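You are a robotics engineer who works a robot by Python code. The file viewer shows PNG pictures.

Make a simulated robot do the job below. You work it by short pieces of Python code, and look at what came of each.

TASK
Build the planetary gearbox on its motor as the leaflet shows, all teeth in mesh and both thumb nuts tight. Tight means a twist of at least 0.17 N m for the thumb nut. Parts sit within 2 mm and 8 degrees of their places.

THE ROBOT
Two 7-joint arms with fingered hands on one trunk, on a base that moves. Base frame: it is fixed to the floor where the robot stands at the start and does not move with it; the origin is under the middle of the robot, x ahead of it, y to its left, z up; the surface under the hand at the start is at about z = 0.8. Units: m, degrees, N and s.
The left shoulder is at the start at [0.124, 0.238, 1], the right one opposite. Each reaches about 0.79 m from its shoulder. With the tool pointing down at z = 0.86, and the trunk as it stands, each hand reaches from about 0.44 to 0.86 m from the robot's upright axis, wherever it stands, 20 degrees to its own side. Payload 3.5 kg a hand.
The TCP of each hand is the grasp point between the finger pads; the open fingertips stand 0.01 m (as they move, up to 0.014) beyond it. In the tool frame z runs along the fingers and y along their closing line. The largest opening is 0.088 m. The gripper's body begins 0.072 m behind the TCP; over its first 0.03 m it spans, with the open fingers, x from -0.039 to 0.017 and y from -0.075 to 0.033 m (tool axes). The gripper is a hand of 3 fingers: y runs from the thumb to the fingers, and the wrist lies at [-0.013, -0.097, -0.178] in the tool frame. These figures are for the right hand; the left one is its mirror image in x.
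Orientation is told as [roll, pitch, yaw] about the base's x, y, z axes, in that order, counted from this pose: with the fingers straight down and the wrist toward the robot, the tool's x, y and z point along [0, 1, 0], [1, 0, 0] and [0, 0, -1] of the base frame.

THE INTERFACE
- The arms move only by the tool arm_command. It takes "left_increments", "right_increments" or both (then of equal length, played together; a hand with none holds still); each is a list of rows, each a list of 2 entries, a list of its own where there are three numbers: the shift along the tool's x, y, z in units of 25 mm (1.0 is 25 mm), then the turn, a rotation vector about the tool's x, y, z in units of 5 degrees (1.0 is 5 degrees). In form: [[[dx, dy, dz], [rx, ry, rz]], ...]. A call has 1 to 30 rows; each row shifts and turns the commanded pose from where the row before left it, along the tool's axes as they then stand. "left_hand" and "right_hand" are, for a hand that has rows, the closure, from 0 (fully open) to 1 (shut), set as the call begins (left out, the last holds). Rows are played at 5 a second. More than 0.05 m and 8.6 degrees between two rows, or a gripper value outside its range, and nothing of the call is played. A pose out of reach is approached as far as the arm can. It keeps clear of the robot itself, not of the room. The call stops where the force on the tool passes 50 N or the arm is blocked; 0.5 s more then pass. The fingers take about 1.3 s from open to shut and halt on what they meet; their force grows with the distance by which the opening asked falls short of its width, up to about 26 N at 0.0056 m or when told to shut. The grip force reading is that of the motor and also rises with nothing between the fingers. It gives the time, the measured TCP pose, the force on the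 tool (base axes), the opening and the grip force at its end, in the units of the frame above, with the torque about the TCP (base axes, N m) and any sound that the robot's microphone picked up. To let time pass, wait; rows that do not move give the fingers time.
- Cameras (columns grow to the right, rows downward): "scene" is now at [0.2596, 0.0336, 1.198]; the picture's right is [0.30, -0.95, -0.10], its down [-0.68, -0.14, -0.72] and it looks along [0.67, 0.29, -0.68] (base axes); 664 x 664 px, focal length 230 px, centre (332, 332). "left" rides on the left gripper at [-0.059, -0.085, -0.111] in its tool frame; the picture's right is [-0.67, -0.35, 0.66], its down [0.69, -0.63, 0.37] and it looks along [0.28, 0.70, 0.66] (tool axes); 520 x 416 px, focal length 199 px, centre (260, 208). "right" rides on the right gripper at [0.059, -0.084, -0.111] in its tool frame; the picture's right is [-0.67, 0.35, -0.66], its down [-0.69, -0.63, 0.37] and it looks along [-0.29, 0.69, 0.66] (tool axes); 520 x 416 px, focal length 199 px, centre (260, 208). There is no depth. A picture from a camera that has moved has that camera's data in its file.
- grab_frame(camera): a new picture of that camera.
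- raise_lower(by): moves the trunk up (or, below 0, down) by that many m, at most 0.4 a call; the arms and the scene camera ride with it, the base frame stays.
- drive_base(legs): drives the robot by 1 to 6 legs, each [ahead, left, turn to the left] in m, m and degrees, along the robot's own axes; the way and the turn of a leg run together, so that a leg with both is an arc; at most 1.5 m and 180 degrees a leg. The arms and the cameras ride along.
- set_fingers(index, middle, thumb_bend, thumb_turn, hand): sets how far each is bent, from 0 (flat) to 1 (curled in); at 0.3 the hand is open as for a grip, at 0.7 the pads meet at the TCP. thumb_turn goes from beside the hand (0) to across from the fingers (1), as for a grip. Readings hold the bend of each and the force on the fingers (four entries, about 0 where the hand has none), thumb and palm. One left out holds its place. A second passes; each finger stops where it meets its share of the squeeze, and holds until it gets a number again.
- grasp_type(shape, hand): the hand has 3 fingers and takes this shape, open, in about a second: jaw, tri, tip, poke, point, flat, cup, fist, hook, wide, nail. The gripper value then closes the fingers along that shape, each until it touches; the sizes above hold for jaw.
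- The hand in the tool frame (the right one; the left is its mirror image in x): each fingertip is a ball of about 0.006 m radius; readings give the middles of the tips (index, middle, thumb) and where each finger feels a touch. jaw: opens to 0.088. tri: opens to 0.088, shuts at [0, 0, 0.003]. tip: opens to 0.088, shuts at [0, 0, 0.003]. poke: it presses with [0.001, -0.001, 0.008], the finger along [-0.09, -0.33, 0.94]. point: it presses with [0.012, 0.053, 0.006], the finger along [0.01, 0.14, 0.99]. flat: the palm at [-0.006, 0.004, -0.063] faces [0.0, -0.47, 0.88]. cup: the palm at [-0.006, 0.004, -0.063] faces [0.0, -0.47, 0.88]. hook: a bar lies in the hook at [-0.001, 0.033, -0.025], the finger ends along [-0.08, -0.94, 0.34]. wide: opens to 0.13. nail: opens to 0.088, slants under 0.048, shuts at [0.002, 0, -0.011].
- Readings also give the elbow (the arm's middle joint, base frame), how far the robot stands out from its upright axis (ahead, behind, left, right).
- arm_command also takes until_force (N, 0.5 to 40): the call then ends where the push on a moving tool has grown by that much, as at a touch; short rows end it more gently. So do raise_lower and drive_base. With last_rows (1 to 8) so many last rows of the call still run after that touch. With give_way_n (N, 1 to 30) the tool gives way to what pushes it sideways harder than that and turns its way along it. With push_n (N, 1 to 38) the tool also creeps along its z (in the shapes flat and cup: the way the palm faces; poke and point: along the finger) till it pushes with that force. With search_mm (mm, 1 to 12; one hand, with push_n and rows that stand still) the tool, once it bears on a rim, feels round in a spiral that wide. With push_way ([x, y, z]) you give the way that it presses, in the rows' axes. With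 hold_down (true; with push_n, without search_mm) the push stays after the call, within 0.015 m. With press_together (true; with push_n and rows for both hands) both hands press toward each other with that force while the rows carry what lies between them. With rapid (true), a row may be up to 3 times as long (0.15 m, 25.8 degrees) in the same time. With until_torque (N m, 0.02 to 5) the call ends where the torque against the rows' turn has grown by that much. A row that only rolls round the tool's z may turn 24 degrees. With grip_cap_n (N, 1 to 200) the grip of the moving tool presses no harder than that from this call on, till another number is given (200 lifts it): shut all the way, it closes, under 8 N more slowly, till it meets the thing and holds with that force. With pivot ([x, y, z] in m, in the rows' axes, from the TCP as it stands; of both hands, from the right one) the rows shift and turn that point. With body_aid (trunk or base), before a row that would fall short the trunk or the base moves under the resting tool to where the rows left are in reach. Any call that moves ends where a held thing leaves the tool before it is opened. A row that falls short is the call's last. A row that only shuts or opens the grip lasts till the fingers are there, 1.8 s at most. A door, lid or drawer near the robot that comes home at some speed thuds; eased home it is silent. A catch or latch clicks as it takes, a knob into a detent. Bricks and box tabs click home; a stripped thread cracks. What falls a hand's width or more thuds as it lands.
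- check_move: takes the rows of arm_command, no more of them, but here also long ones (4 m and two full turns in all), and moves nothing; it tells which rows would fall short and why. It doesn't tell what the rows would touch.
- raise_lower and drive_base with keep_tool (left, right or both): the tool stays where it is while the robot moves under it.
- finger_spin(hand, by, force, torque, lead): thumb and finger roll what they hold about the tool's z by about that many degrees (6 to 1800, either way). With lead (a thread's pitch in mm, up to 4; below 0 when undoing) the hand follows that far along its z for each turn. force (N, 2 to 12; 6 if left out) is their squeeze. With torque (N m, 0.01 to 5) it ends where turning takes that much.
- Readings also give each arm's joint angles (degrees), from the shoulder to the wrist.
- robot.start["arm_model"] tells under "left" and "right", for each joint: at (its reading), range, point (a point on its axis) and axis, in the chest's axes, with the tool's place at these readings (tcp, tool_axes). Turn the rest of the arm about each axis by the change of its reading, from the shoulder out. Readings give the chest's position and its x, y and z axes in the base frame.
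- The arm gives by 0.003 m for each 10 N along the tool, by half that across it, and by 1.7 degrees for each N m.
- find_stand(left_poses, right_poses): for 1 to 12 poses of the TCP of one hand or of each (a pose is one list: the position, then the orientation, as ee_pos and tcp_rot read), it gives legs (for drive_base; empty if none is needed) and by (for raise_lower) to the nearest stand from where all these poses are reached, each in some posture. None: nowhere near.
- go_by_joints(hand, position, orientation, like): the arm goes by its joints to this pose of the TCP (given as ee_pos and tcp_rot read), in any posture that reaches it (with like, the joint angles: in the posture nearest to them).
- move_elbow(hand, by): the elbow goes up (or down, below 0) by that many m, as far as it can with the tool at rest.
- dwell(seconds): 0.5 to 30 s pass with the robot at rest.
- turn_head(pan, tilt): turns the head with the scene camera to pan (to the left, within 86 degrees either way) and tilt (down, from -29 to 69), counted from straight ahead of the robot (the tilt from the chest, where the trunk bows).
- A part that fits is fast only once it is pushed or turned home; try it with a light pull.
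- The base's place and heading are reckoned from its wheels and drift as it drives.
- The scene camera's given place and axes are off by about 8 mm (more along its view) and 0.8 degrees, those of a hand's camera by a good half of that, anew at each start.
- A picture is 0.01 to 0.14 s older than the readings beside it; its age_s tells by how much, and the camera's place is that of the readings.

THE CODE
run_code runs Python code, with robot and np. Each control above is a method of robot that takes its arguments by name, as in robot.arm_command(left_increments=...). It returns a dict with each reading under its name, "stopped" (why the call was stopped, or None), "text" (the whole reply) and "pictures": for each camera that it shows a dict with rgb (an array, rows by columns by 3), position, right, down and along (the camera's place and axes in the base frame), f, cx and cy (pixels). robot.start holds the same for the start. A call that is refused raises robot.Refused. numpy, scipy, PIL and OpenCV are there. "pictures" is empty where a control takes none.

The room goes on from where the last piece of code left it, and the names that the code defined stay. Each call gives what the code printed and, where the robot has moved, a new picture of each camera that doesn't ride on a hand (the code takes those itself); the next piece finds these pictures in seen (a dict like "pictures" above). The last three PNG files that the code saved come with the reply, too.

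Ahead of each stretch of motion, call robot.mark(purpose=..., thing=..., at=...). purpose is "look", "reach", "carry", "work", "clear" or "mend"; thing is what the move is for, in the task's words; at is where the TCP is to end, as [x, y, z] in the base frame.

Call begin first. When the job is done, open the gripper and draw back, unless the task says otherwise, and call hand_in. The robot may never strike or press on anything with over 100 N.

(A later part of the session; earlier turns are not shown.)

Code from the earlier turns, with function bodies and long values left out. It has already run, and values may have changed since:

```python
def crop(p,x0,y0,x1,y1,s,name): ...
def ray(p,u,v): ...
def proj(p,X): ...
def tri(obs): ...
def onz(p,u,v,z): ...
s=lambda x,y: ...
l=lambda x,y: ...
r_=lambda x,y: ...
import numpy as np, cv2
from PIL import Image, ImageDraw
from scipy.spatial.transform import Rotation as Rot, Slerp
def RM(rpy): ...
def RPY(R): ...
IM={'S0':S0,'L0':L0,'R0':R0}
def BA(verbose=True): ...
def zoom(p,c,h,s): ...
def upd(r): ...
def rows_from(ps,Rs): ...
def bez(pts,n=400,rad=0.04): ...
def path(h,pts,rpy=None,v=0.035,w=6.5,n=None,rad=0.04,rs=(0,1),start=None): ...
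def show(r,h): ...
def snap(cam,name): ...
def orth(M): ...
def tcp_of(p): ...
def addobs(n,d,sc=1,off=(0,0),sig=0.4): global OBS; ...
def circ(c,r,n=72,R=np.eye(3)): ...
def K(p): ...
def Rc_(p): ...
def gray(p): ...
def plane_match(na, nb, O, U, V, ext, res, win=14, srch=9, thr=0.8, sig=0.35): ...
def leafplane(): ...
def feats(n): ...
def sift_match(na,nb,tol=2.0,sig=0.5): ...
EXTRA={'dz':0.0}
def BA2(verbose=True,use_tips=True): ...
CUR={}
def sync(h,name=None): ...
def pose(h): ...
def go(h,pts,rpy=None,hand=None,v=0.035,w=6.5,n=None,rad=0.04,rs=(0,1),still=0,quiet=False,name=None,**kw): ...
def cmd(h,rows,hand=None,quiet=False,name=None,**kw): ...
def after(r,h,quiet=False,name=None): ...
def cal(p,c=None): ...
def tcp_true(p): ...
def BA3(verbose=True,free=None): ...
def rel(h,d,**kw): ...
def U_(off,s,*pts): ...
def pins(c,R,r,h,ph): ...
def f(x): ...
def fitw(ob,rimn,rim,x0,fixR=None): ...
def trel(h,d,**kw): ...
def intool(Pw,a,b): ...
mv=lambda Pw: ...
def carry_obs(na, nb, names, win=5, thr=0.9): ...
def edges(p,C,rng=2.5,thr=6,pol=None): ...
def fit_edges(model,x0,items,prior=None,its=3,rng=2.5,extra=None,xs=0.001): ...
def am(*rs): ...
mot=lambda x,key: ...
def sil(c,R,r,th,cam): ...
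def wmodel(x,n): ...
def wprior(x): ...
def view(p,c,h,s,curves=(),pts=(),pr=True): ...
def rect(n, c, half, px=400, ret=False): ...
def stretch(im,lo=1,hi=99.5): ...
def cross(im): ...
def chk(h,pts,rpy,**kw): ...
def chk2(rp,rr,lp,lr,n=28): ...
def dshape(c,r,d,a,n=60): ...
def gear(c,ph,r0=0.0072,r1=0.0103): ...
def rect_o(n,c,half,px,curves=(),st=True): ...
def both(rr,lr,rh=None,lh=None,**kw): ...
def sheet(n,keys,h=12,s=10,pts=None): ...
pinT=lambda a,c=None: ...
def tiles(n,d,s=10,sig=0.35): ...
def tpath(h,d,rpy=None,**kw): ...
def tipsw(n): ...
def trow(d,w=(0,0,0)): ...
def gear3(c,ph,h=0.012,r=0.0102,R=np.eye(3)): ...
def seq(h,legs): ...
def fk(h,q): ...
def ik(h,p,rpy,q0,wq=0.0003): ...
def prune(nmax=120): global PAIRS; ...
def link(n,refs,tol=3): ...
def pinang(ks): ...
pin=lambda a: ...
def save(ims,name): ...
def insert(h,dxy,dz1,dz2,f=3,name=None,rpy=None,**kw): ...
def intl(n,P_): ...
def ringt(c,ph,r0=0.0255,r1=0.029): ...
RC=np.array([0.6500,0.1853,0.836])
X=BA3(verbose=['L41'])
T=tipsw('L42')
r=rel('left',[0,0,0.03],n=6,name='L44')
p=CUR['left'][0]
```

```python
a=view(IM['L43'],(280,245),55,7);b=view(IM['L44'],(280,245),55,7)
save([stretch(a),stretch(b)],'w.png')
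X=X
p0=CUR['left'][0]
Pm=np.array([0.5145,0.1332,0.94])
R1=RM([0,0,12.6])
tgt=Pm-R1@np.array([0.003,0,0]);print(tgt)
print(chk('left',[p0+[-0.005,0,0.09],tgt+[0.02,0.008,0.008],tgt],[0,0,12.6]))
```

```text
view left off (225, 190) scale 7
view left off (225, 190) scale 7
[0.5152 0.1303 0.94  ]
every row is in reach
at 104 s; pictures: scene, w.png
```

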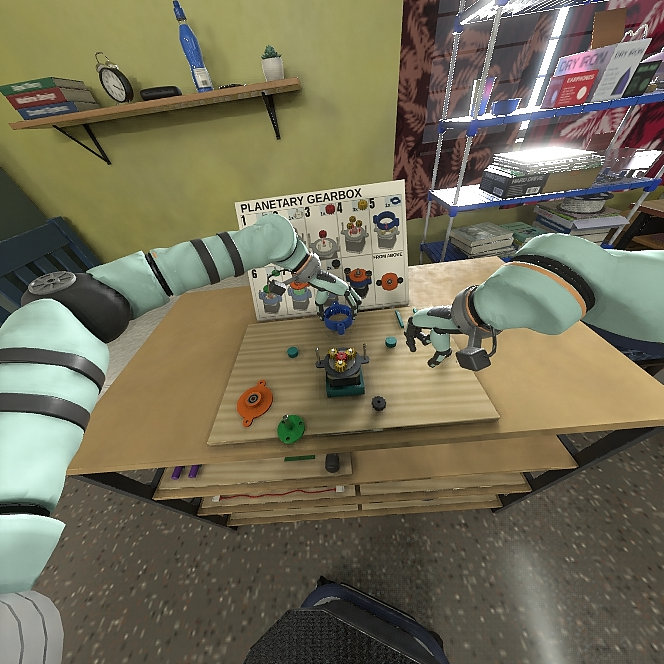

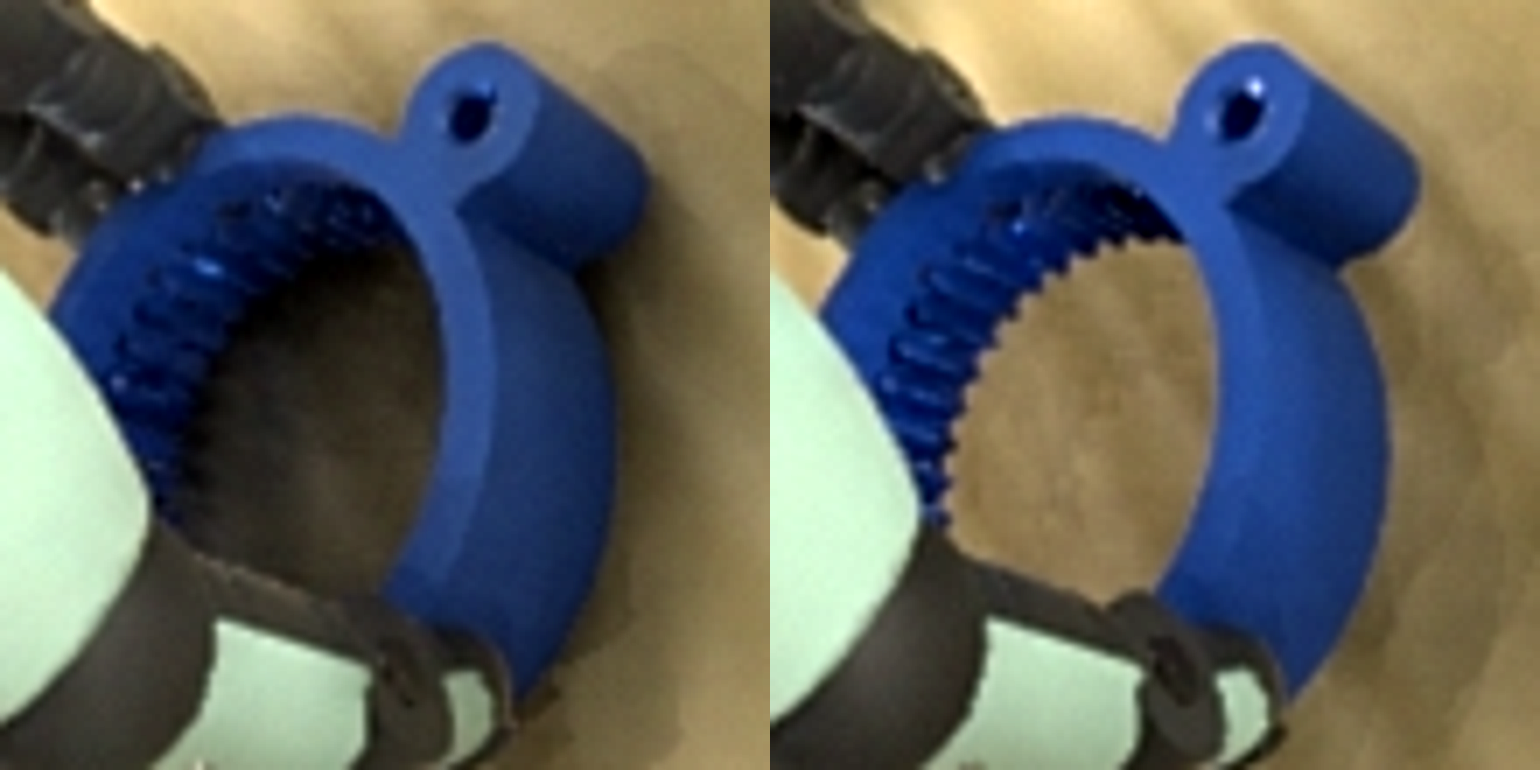

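```python
tgt=np.array([0.5152,0.1303,0.936])
robot.mark(purpose="carry",thing="blue ring gear",at=tgt.tolist())
r=go('left',[p0+[-0.005,0,0.09],tgt+[0.02,0.008,0.012],tgt],[0,0,12.6],v=0.025,w=6,name='L45')
sync('right','R45');snap('scene','S45')
link('L45',['L23','L24','L27','L28','L36','L38','L40']);link('R45',['R20','R29','R36','R40','R42'])
Pv=np.array([0.5145,0.1332,0.91])
save([view(IM['L45'],Pv,90,5),view(IM['R45'],Pv,90,5)],'w.png')
```

```text
left t 108.2 stop: None | cam-tcp [0.5162 0.1287 0.938 ] [ 0.2 -0.1 12.8] read [0.5168, 0.1291, 0.9382] [0.1, -0.2, 12.9]
   F [0.0, 0.0, 0.5] M [-0.04, -0.01, 0.04] w 0.0558 grip 11.3 ff [5.5, 5.9, 0.1, 0.0, 10.9, 0.0] tips [[-0.0056, 0.0323, 0.0044], [0.0091, 0.0345, 0.003], [-0.0003, -0.0349, 0.003]] q [151.7, 65.3, -114.1, 125.2, 106.7, -82.9, 125.3]
   > left_touch: [[-0.0049, 0.033, 0.0038], [0.0092, 0.0334, 0.0031], [0.0002, -0.0339, 0.0038]]
   > left joints allow a turn about the tool's z of: [130.0, -70.0]
links L45 [4, 2, 20, 2, 3, 6, 2]
links R45 [375, 175, 0, 0, 0]
view left off (193, 170) scale 5
view right off (116, -33) scale 5
at 108 s; pictures: scene, w.png
```

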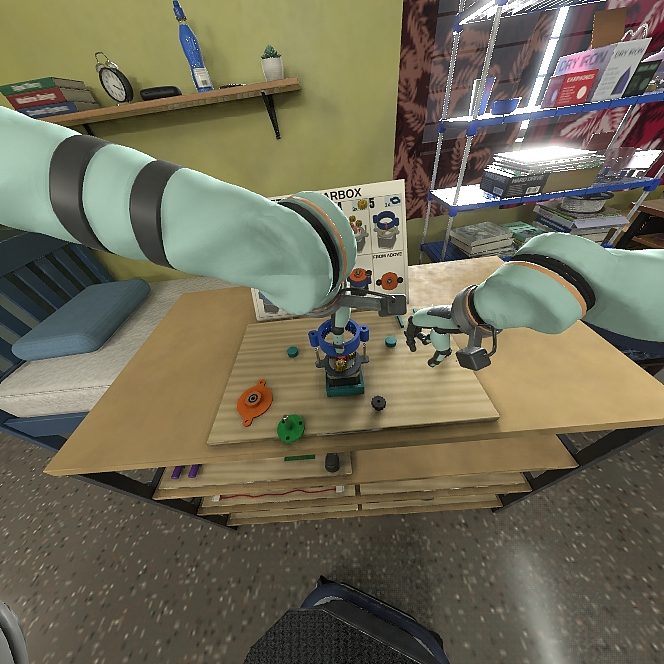

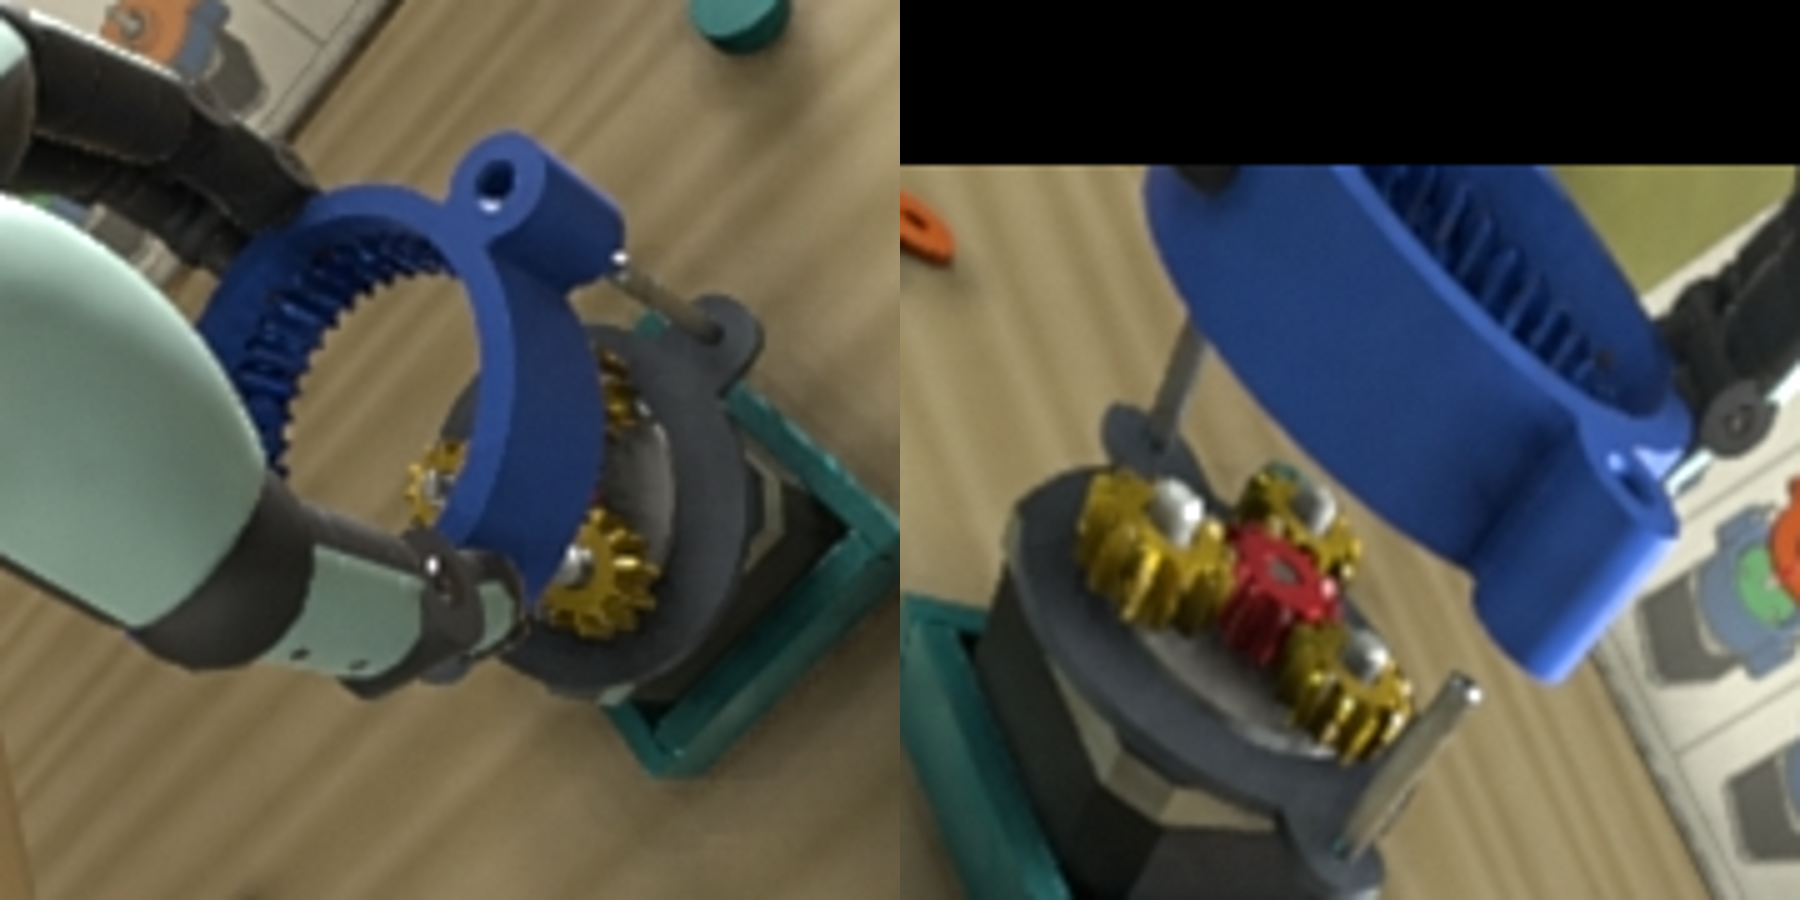

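```python
pL,RL=tcp_true(IM['L45']);print(pL,RPY(RL))
cR=pL+RL@np.array([0.003,0,-0.007]);u=np.array([np.cos(np.radians(111.3)),np.sin(np.radians(111.3)),0])
X['hR']=cR-0.041*u;X['hL']=cR+0.041*u
save(sheet('L45',['sR','hR','t1','p3'],h=15,s=14),'a.png')
save(sheet('R45',['sR','hR','p3','shT'],h=15,s=14),'b.png')
save([view(IM['S45'],Pv,45,16,[],[X['sL'],X['sR'],X['hR'],X['hL']])],'c.png')
```

```text
[0.5162 0.1287 0.938 ] [ 0.1644 -0.0734 12.8278]
sR (300, 208); hR (277, 190); t1 (263, 252); p3 (291, 266); 
sR (215, 89); hR (248, 50); p3 (158, 54); shT (177, 67); 
view scene off (295, 301) scale 16
at 108 s; pictures: a.png, b.png, c.png
```

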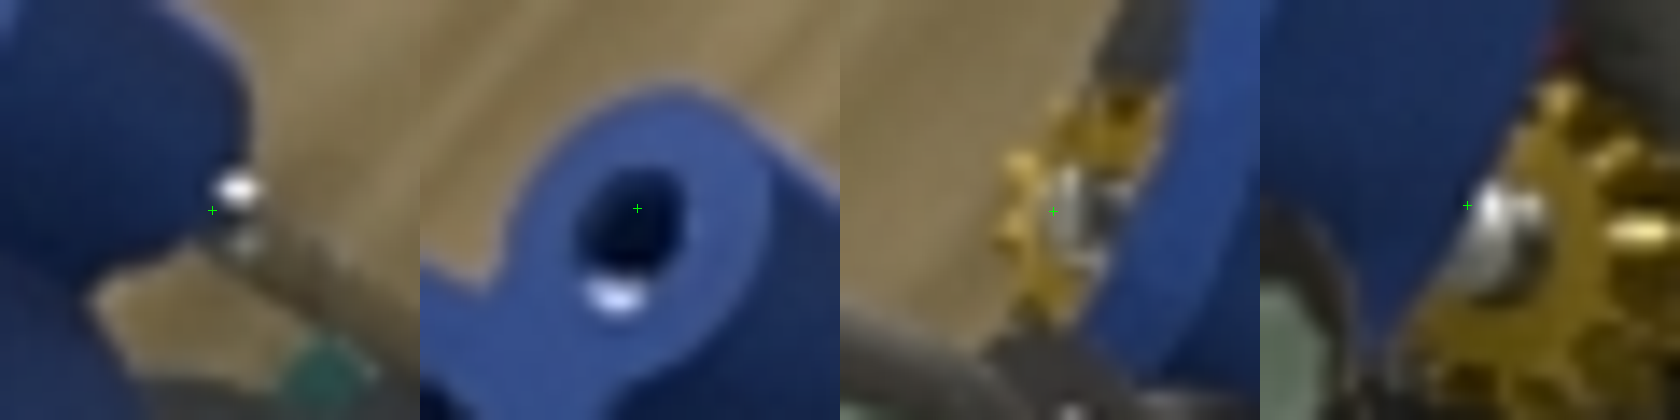

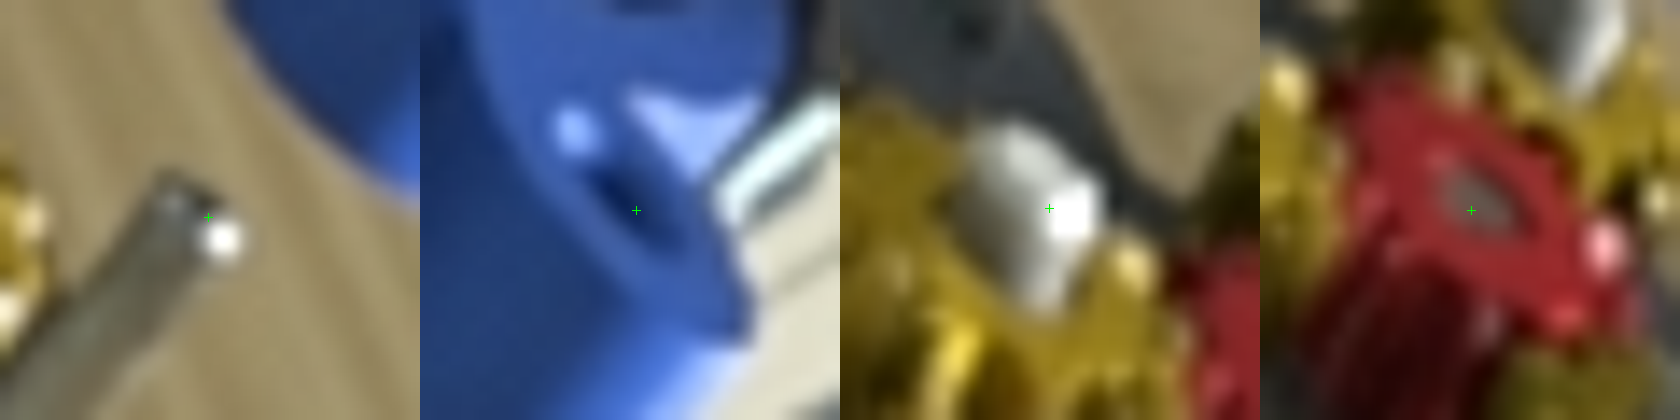

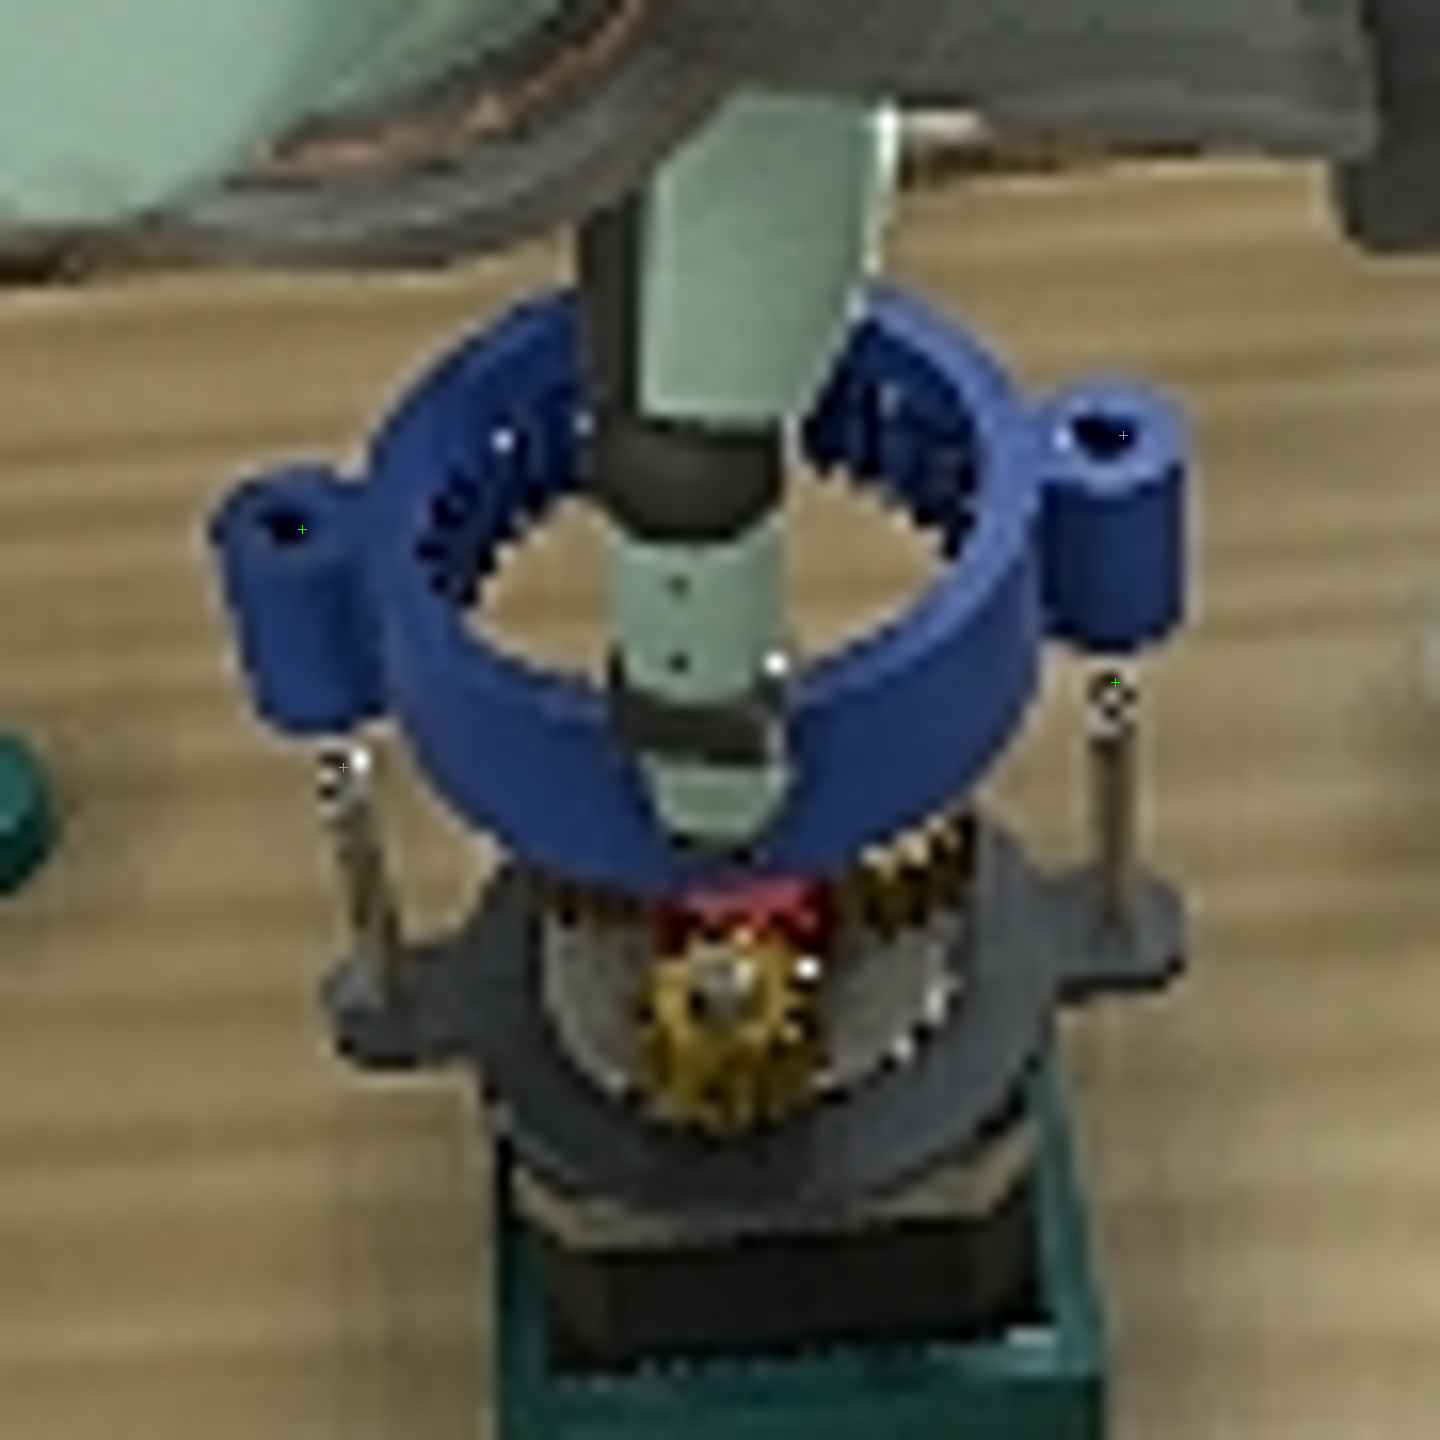

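```python
tiles('L45',{'hR':((277,190),(211,236)),'sR':((300,208),(222,215))},s=14)
tiles('R45',{'hR':((248,50),(206,188)),'sR':((215,89),(205,212)),'shT':((177,67),(220,197))},s=14)
addobs('S45',{'hR':(1105,435),'hL':(285,525),'sR':(1112,688),'sL':(340,768)},16,(295,301),0.4)
addobs('L45',{'bR':(712,332)},5,(193,170),0.6);addobs('R45',{'bR':(445,845),'bL':(258,443)},5,(116,-33),0.6);addobs('S45',{'bR':(1118,930),'bL':(385,1010)},16,(295,301),0.6)
try: link('S45',['S40','S42'])
except Exception as e: print(e)
X=BA3(verbose=['L45','R45','S45'])
for k in ['hR','sR','sL','bR','bL','shT']: print(k,X[k])
print([(a,b,np.round(c,1)) for a,b,c in EXTRA['res'] if a in('L45','R45','S45')])
```

```text
links S45 [96, 99]
scene [ 2.6 -2.2  4.4] [ 0.2  -0.76 -0.41] sd [0.7 0.9 0.8] [0.08 0.08 0.07]
left [-1.4 -0.6 -0.6] [ 0.54  0.39 -0.29] sd [0.6 0.4 0.7] [0.06 0.05 0.06]
right [4.1 0.4 4.5] [ 0.15 -0.25  0.4 ] sd [0.6 0.4 0.6] [0.06 0.06 0.06]
dz -0.0002 named rms 0.3610937607865552 pairs 9034 0.21131089663245115 tips [-0.2 -0.5  0.2  0.  -0.1 -0.2  0.2  0.7  0.3  0.3 -0.7 -0.8 -0.6  0.8  0.4 -0.  -1.1 -0.4 -0.9 -1.7]
  L45 [-0.5  0.1  1.2] [-0.    0.01 -0.08] [0.5157 0.1287 0.9391]
  R45 [ 0.  -0.2 -0. ] [-0.05  0.02  0.08] [0.5539 0.0004 0.8792]
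  S45 [-0.   0.4 -0. ] [-0.05 -0.08 -0.03] 
hR [0.5301 0.0949 0.9446]
sR [0.529  0.0944 0.9107]
sL [0.4998 0.171  0.9104]
bR [0.5278 0.0936 0.8746]
bL [0.4997 0.172  0.8719]
shT [0.5141 0.1331 0.8869]
[('L45', 'hR', array([-0.1, -0.2])), ('L45', 'sR', array([-0.2, -0.2])), ('R45', 'hR', array([-0.2, -0.1])), ('R45', 'sR', array([ 0.4, -0. ])), ('R45', 'shT', array([-0.2,  0.6])), ('S45', 'hR', array([0.1, 0.5])), ('S45', 'sR', array([ 0.1, -0. ])), ('S45', 'sL', array([0. , 0.2])), ('L45', 'bR', array([-0.2, -0. ])), ('R45', 'bR', array([-0.3,  0.1])), ('R45', 'bL', array([-0.4,  0.1])), ('S45', 'bR', array([ 0.3, -0.6])), ('S45', 'bL', array([-0. , -0.7]))]
at 108 s; pictures: none, as the robot has not moved
```

```python
def ringmod(x,key):
    c=x[:3];R=Rot.from_rotvec([x[3]/0.04,x[4]/0.04,0]).as_matrix()@Rot.from_rotvec([0,0,x[5]/0.04]).as_matrix()@Rot.from_euler('z',111.3,degrees=True).as_matrix()
    H=x[8]
    if key=='to': return circ(c,x[6],72,R)
    if key=='ti': return circ(c,x[7],72,R)
    if key=='bo': return circ(c-R[:,2]*H,x[6],72,R)
    sg=1 if key[1]=='L' else -1
    cc=c+sg*0.041*R[:,0]
    if key[0]=='t': return circ(cc,x[9],36,R)
    if key[0]=='b': return circ(cc-R[:,2]*H,x[9],36,R)
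    if key[0]=='h': return circ(cc,0.003,18,R)
hl=onz(cal(IM['S45']),*(np.array([295,301])+np.array([285,525])/16),0.9446);print(hl,np.linalg.norm(hl-X['hR']),np.degrees(np.arctan2(*(hl-X['hR'])[[1,0]])))
x0=np.r_[(hl+X['hR'])/2,0,0,0,0.034,0.030,0.024,0.007]
keys=['to','ti','bo','tL','tR','bL','bR']
def showring(x,ns,Pv,mod=ringmod,keys=keys):
    return [view(IM[n],Pv,h,s,[mod(x,k) for k in keys]) for n,h,s in ns]
save(showring(x0,[('L45',60,7),('R45',65,7)],x0[:3]-[0,0,0.012]),'a.png')
save(showring(x0,[('S45',40,18)],x0[:3]-[0,0,0.012]),'b.png')
```

```text
[0.5017 0.172  0.9446] 0.08212106103985917 110.25965628527595
view left off (206, 193) scale 7
view right off (160, -38) scale 7
view scene off (299, 297) scale 18
at 108 s; pictures: a.png, b.png
```

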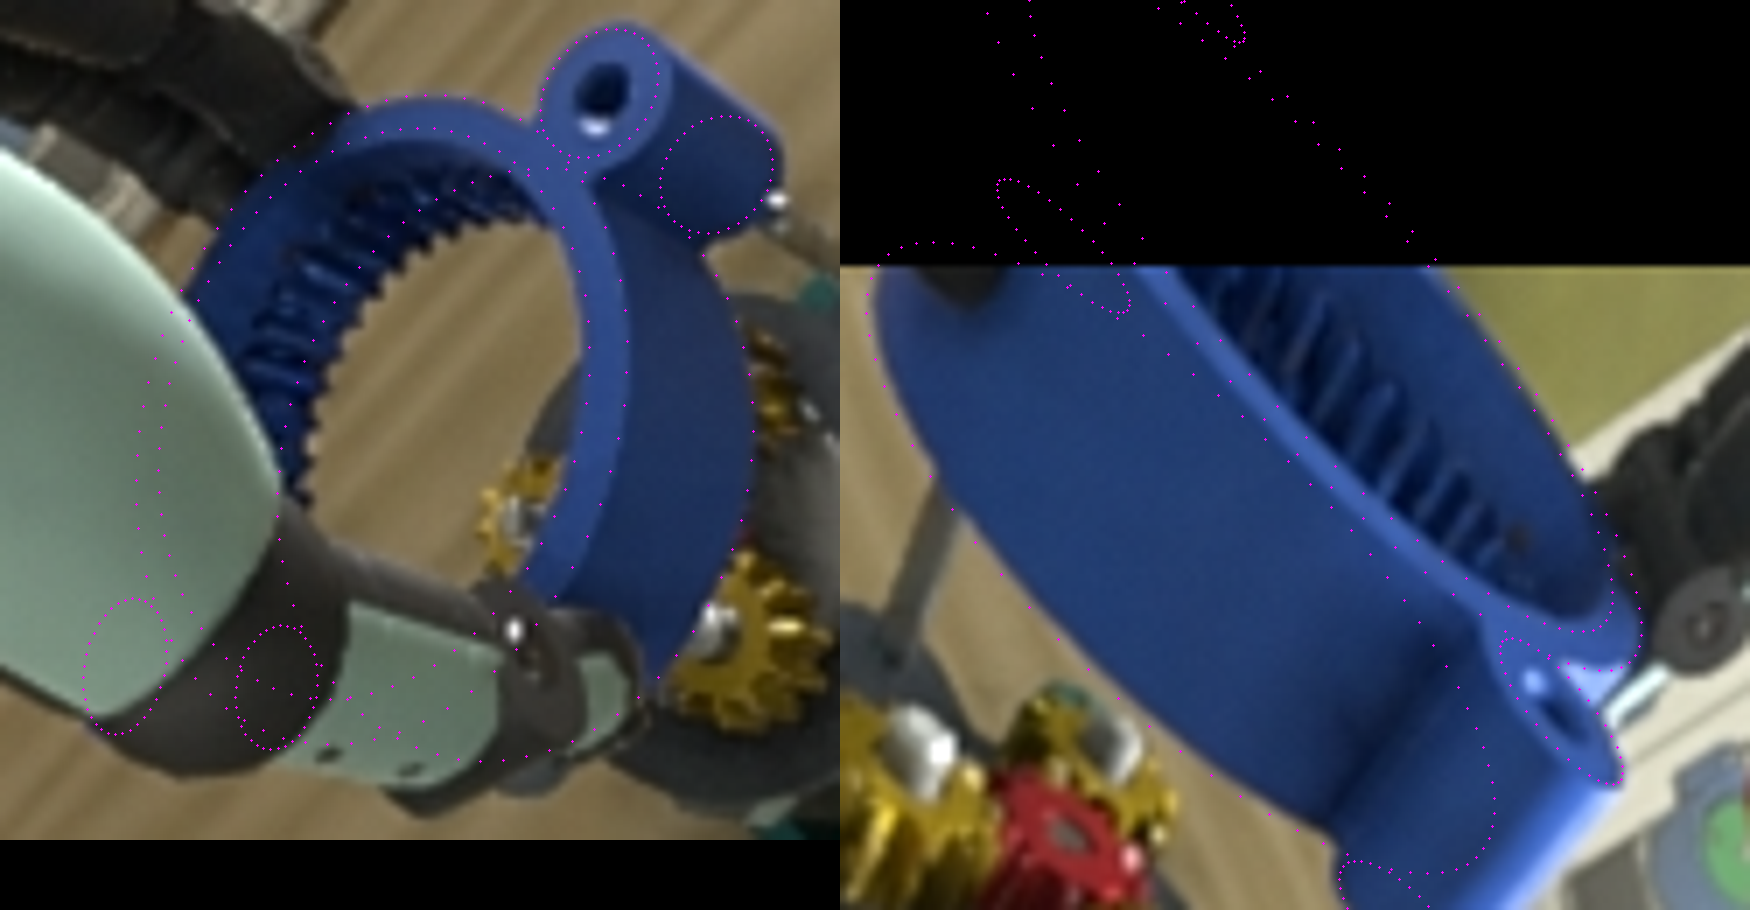

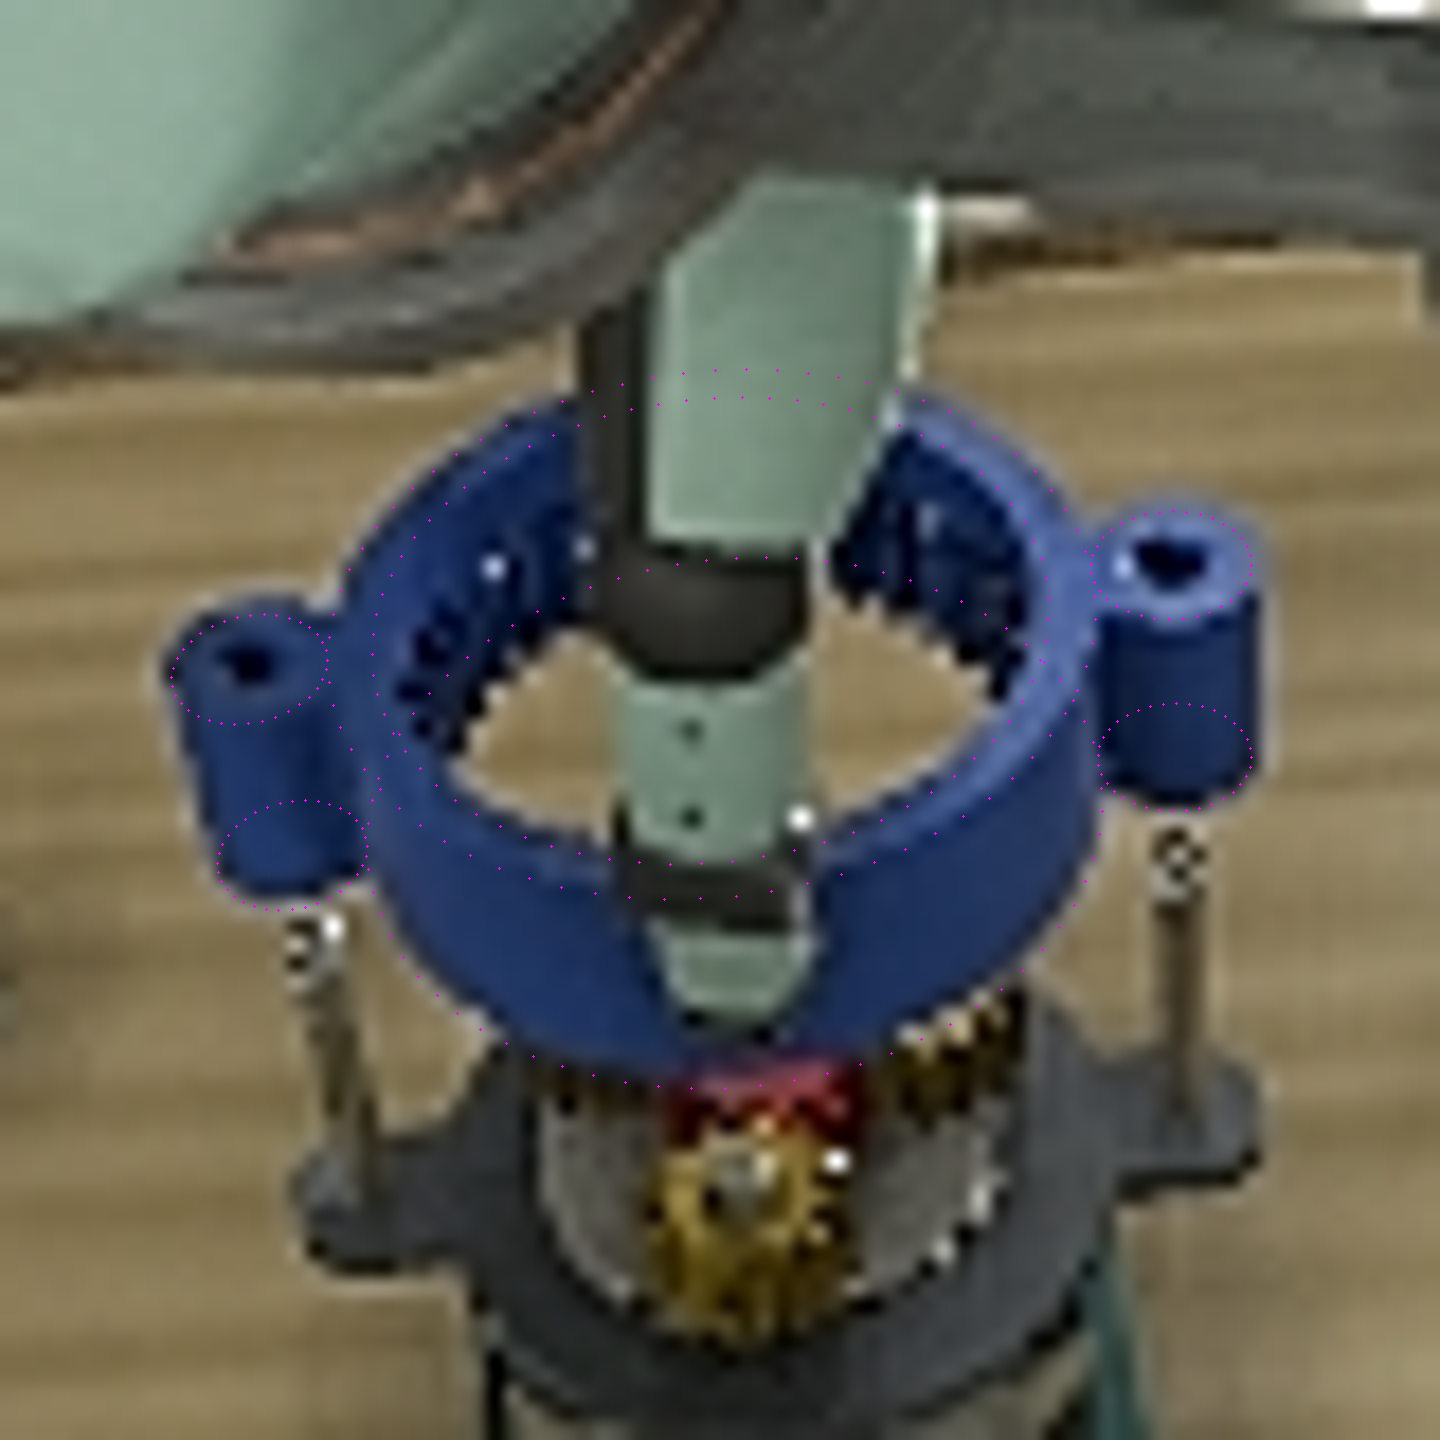

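```python
def bmask(n,C,off,s,boxes):
    uv=(proj(cal(IM[n]),C)-off)*s;m=np.zeros(len(C),bool)
    for b in boxes: m|=(uv[:,0]>b[0])&(uv[:,0]<b[2])&(uv[:,1]>b[1])&(uv[:,1]<b[3])
    return m
def near(n,C,sgn=1,th=0.1):
    c=C.mean(0);v=(cal(IM[n])['position']-c)[:2];v/=np.linalg.norm(v);d=(C-c)[:,:2];d/=np.linalg.norm(d,axis=1)[:,None];return sgn*(d@v)>th
x0=np.r_[(hl+X['hR'])/2+[0,0,0.0005],0,0,0,0.034,0.030,0.024,0.0075]
M=lambda k:ringmod(x0,k)
oL=(206,193);oR=(160,-38);oS=(299,297)
items=[('L45','to',bmask('L45',M('to'),oL,7,[(370,50,510,150),(590,220,660,560)]),None),
('L45','ti',bmask('L45',M('ti'),oL,7,[(400,100,620,560)]),None),
('L45','bo',bmask('L45',M('bo'),oL,7,[(700,270,800,640)]),None),
('L45','tR',bmask('L45',M('tR'),oL,7,[(500,0,620,100),(630,70,700,180)]),None),
('L45','bR',bmask('L45',M('bR'),oL,7,[(745,130,800,180),(705,215,750,260)]),None),
('R45','bo',bmask('R45',M('bo'),oR,7,[(0,300,470,840)])&near('R45',M('bo'),1,-0.05),None),
('R45','to',bmask('R45',M('to'),oR,7,[(600,280,740,460),(300,280,620,620)]),None),
('R45','ti',bmask('R45',M('ti'),oR,7,[(340,280,720,620)])&near('R45',M('ti')),None),
('R45','bR',near('R45',M('bR'),1,0.2),None),
('S45','to',bmask('S45',M('to'),oS,18,[(350,400,560,580),(930,400,1070,510)]),None),
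('S45','bo',bmask('S45',M('bo'),oS,18,[(380,900,640,1100),(820,830,1110,1100)]),None),
('S45','tL',bmask('S45',M('tL'),oS,18,[(150,580,300,680)]),None),
('S45','tR',bmask('S45',M('tR'),oS,18,[(1120,480,1300,650)]),None),
('S45','bL',near('S45',M('bL'),1,0.1),None),('S45','bR',near('S45',M('bR'),1,0.1),None)]
xr=fit_edges(ringmod,x0,items)
print(np.round(xr,4),'tilt deg',np.degrees(xr[3:6]/0.04))
for k,s_ in(('bL','sL'),('bR','sR')): print(k,ringmod(xr,k).mean(0),'minus stud',np.round((ringmod(xr,k).mean(0)-X[s_])*1000,1))
save(showring(xr,[('L45',60,7),('R45',65,7)],x0[:3]-[0,0,0.018]),'a.png')
```

```text
L45 to n 17 med 0.19 mad 0.19
   L45 ti n 22 med -0.01 mad 0.11
   L45 bo n 12 med -0.67 mad 0.67
   L45 tR n 16 med -0.01 mad 0.1
   L45 bR n 10 med -0.41 mad 0.41
   R45 bo n 20 med -0.01 mad 0.09
   R45 to n 10 med -0.05 mad 0.05
   R45 ti n 15 med 0.03 mad 0.2
   R45 bR n 15 med 0.03 mad 0.12
   S45 to n 16 med -0.12 mad 0.12
   S45 bo n 24 med 0.06 mad 0.15
   S45 tL n 13 med -0.09 mad 0.1
   S45 tR n 19 med 0.31 mad 0.41
   S45 bL n 17 med 0.11 mad 0.12
   S45 bR n 17 med 0.32 mad 0.32
[ 0.5155  0.1328  0.9452  0.0006 -0.0002 -0.0003  0.0337  0.0285  0.0233  0.0077] tilt deg [ 0.8835 -0.2798 -0.4944]
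bL [0.5011 0.1715 0.9224] minus stud [ 1.2  0.5 12.1]
bR [0.5302 0.0949 0.9214] minus stud [ 1.2  0.5 10.7]
view left off (210, 194) scale 7
view right off (155, -30) scale 7
at 108 s; pictures: a.png
```

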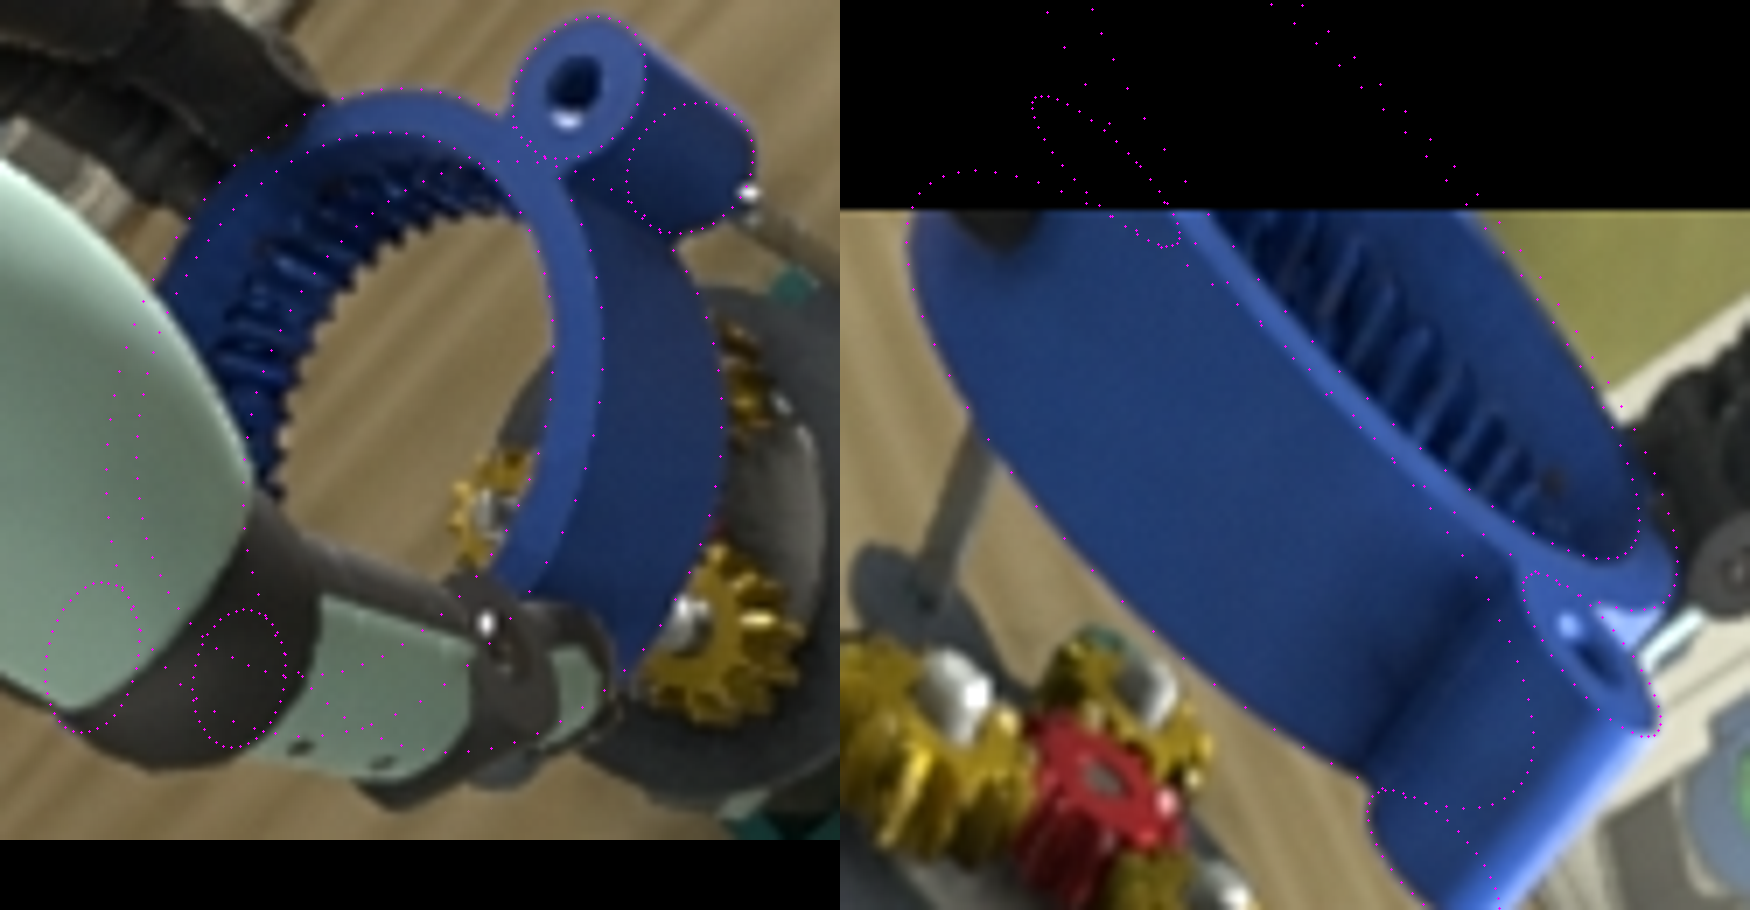

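```python
p0=CUR['left'][0].copy()
print(chk('left',[p0+[-0.0012,-0.0005,-0.052]],None,n=14))
robot.mark(purpose="carry",thing="blue ring gear",at=(p0+[-0.0012,-0.0005,-0.05]).tolist())
r=insert('left',(-0.0012,-0.0005),0.008,0.043,f=3,name='L46')
sync('right','R46');snap('scene','S46')
print(CUR['left'][0]-p0)
Pv=np.array([0.5145,0.1332,0.89])
save([view(IM['L46'],Pv,70,6),view(IM['R46'],Pv,70,6)],'w.png')
```

```text
every row is in reach
left t 111.8 stop: stopped in row 15 (left hand): the force on the tool changed by as much as was asked; the commanded pose now lies on the row's line, as far along as the tool got | cam-tcp [0.5142 0.1284 0.9028] [ 0.3  0.  12.8] read [0.5169, 0.1285, 0.9041] [0.3, 0.0, 12.7]
   F [0.0, 0.5, -0.2] M [-0.01, 0.06, -0.01] w 0.0556 grip 12.2 ff [5.3, 5.7, 0.0, 0.1, 11.0, 0.0] tips [[-0.0056, 0.0323, 0.0044], [0.0091, 0.0345, 0.003], [-0.0003, -0.0349, 0.003]] q [147.6, 63.6, -115.3, 127.4, 100.2, -81.1, 130.2]
   > left_touch: [[-0.0047, 0.0321, 0.0037], [0.0086, 0.0343, 0.0039], [0.0004, -0.0337, 0.0033]]
   > left joints allow a turn about the tool's z of: [140.0, -80.0]
   > stopped in row 15 (left hand): the force on the tool changed by as much as was asked; the commanded pose now lies on the row's line, as far along as the tool got
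[-0.002  -0.0003 -0.0352]
view left off (201, 184) scale 6
view right off (124, 9) scale 6
at 112 s; pictures: scene, w.png
```

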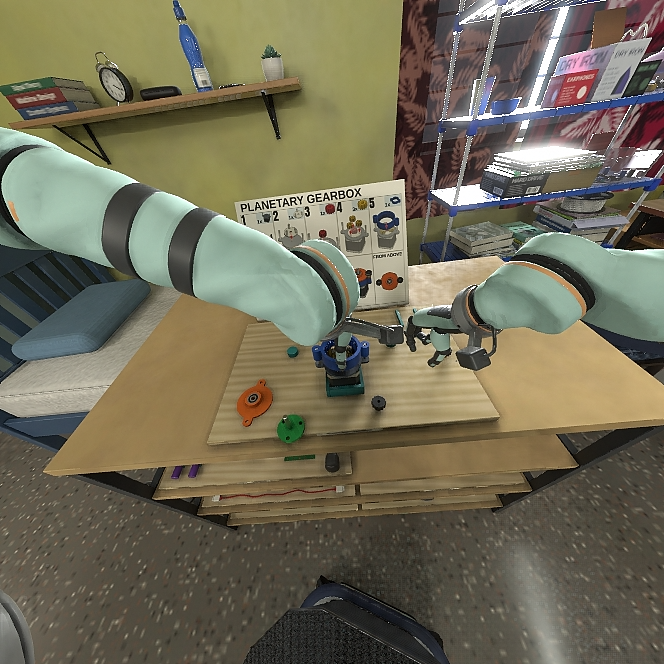

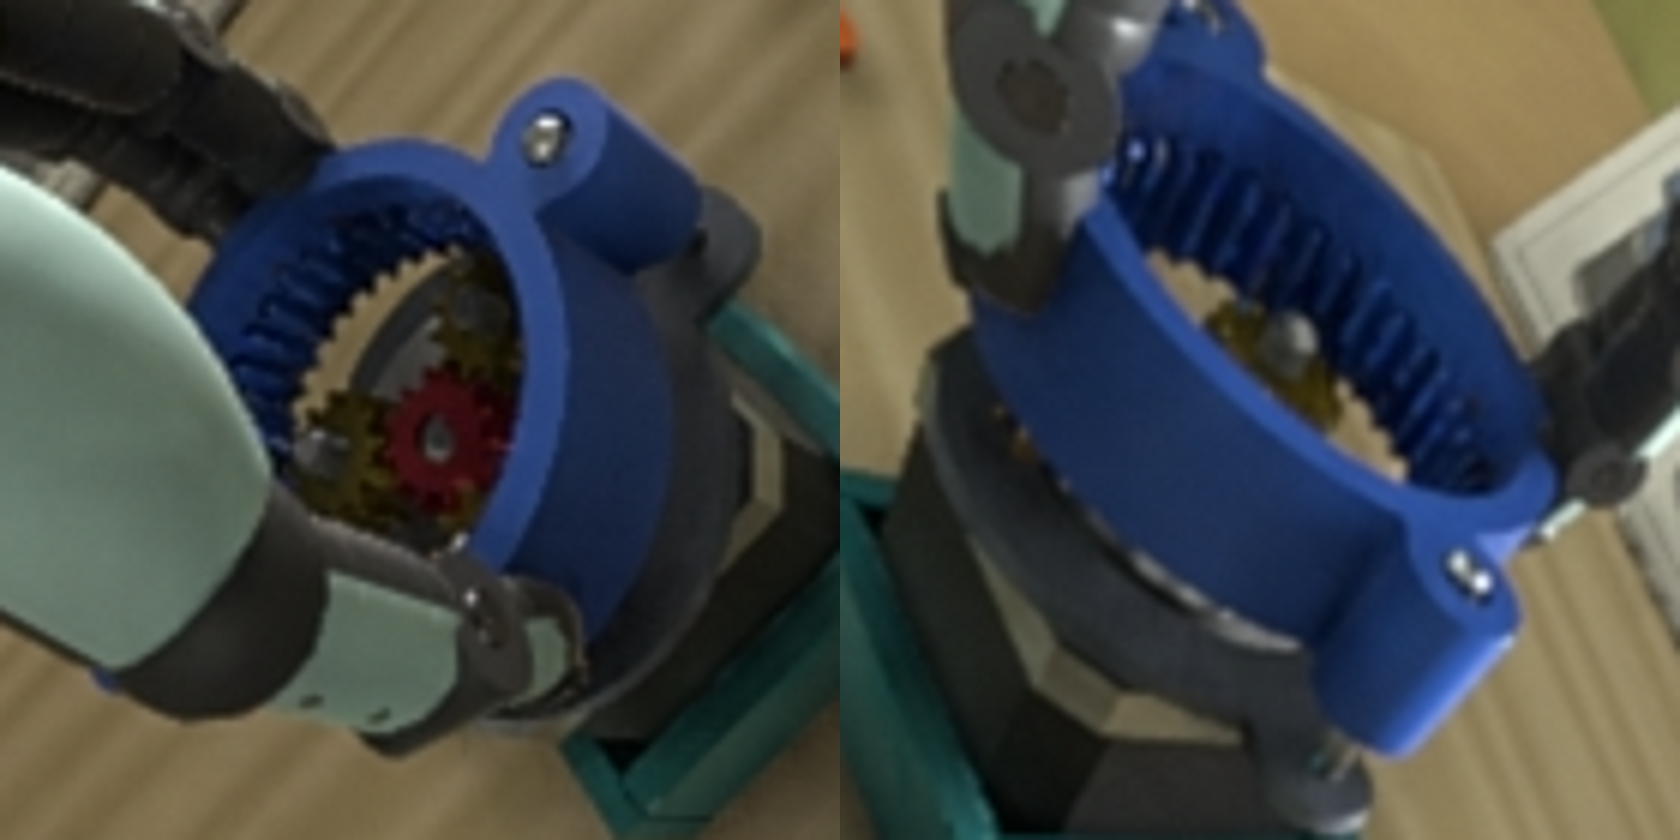

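```python
link('L46',['L45','L27','L36','L38']);link('R46',['R20','R29'])
addobs('L46',{'shT':(436,437)},6,(201,184),0.5)
X=BA3(verbose=['L46','R46'])
c=np.array([0.5141,0.1331,0.8876])
def enh(im,g=0.55): return (255*(np.clip(im/255.,0,1)**g)).astype(np.uint8)
a=rect('L46',c,0.036,850);b=rect('R46',c,0.036,850)
save([enh(a),enh(b)],'a.png')
save([enh(view(IM['L46'],(268,248),30,28))],'b.png')
```

```text
links L46 [729, 16, 3, 1]
links R46 [379, 183]
scene [ 2.6 -2.2  4.3] [ 0.19 -0.77 -0.41] sd [0.7 0.9 0.8] [0.08 0.08 0.07]
left [-1.4 -0.6 -0.7] [ 0.54  0.4  -0.3 ] sd [0.6 0.4 0.7] [0.06 0.05 0.06]
right [4.2 0.4 4.5] [ 0.15 -0.26  0.4 ] sd [0.6 0.4 0.6] [0.06 0.06 0.06]
dz -0.0001 named rms 0.3611360537027921 pairs 9414 0.2088603906015923 tips [-0.2 -0.5  0.3 -0.  -0.1 -0.2  0.2  0.7  0.3  0.3 -0.7 -0.8 -0.6  0.8  0.4 -0.  -1.1 -0.4 -0.9 -1.6]
  L46 [ 0.4 -0.6  0.3] [-0.03 -0.07  0.09] [0.5146 0.1279 0.9032]
  R46 [ 0.1  0.2 -0.1] [-0.04  0.03  0.03] [0.5539 0.0008 0.8789]
view left off (238, 218) scale 28
at 112 s; pictures: a.png, b.png
```

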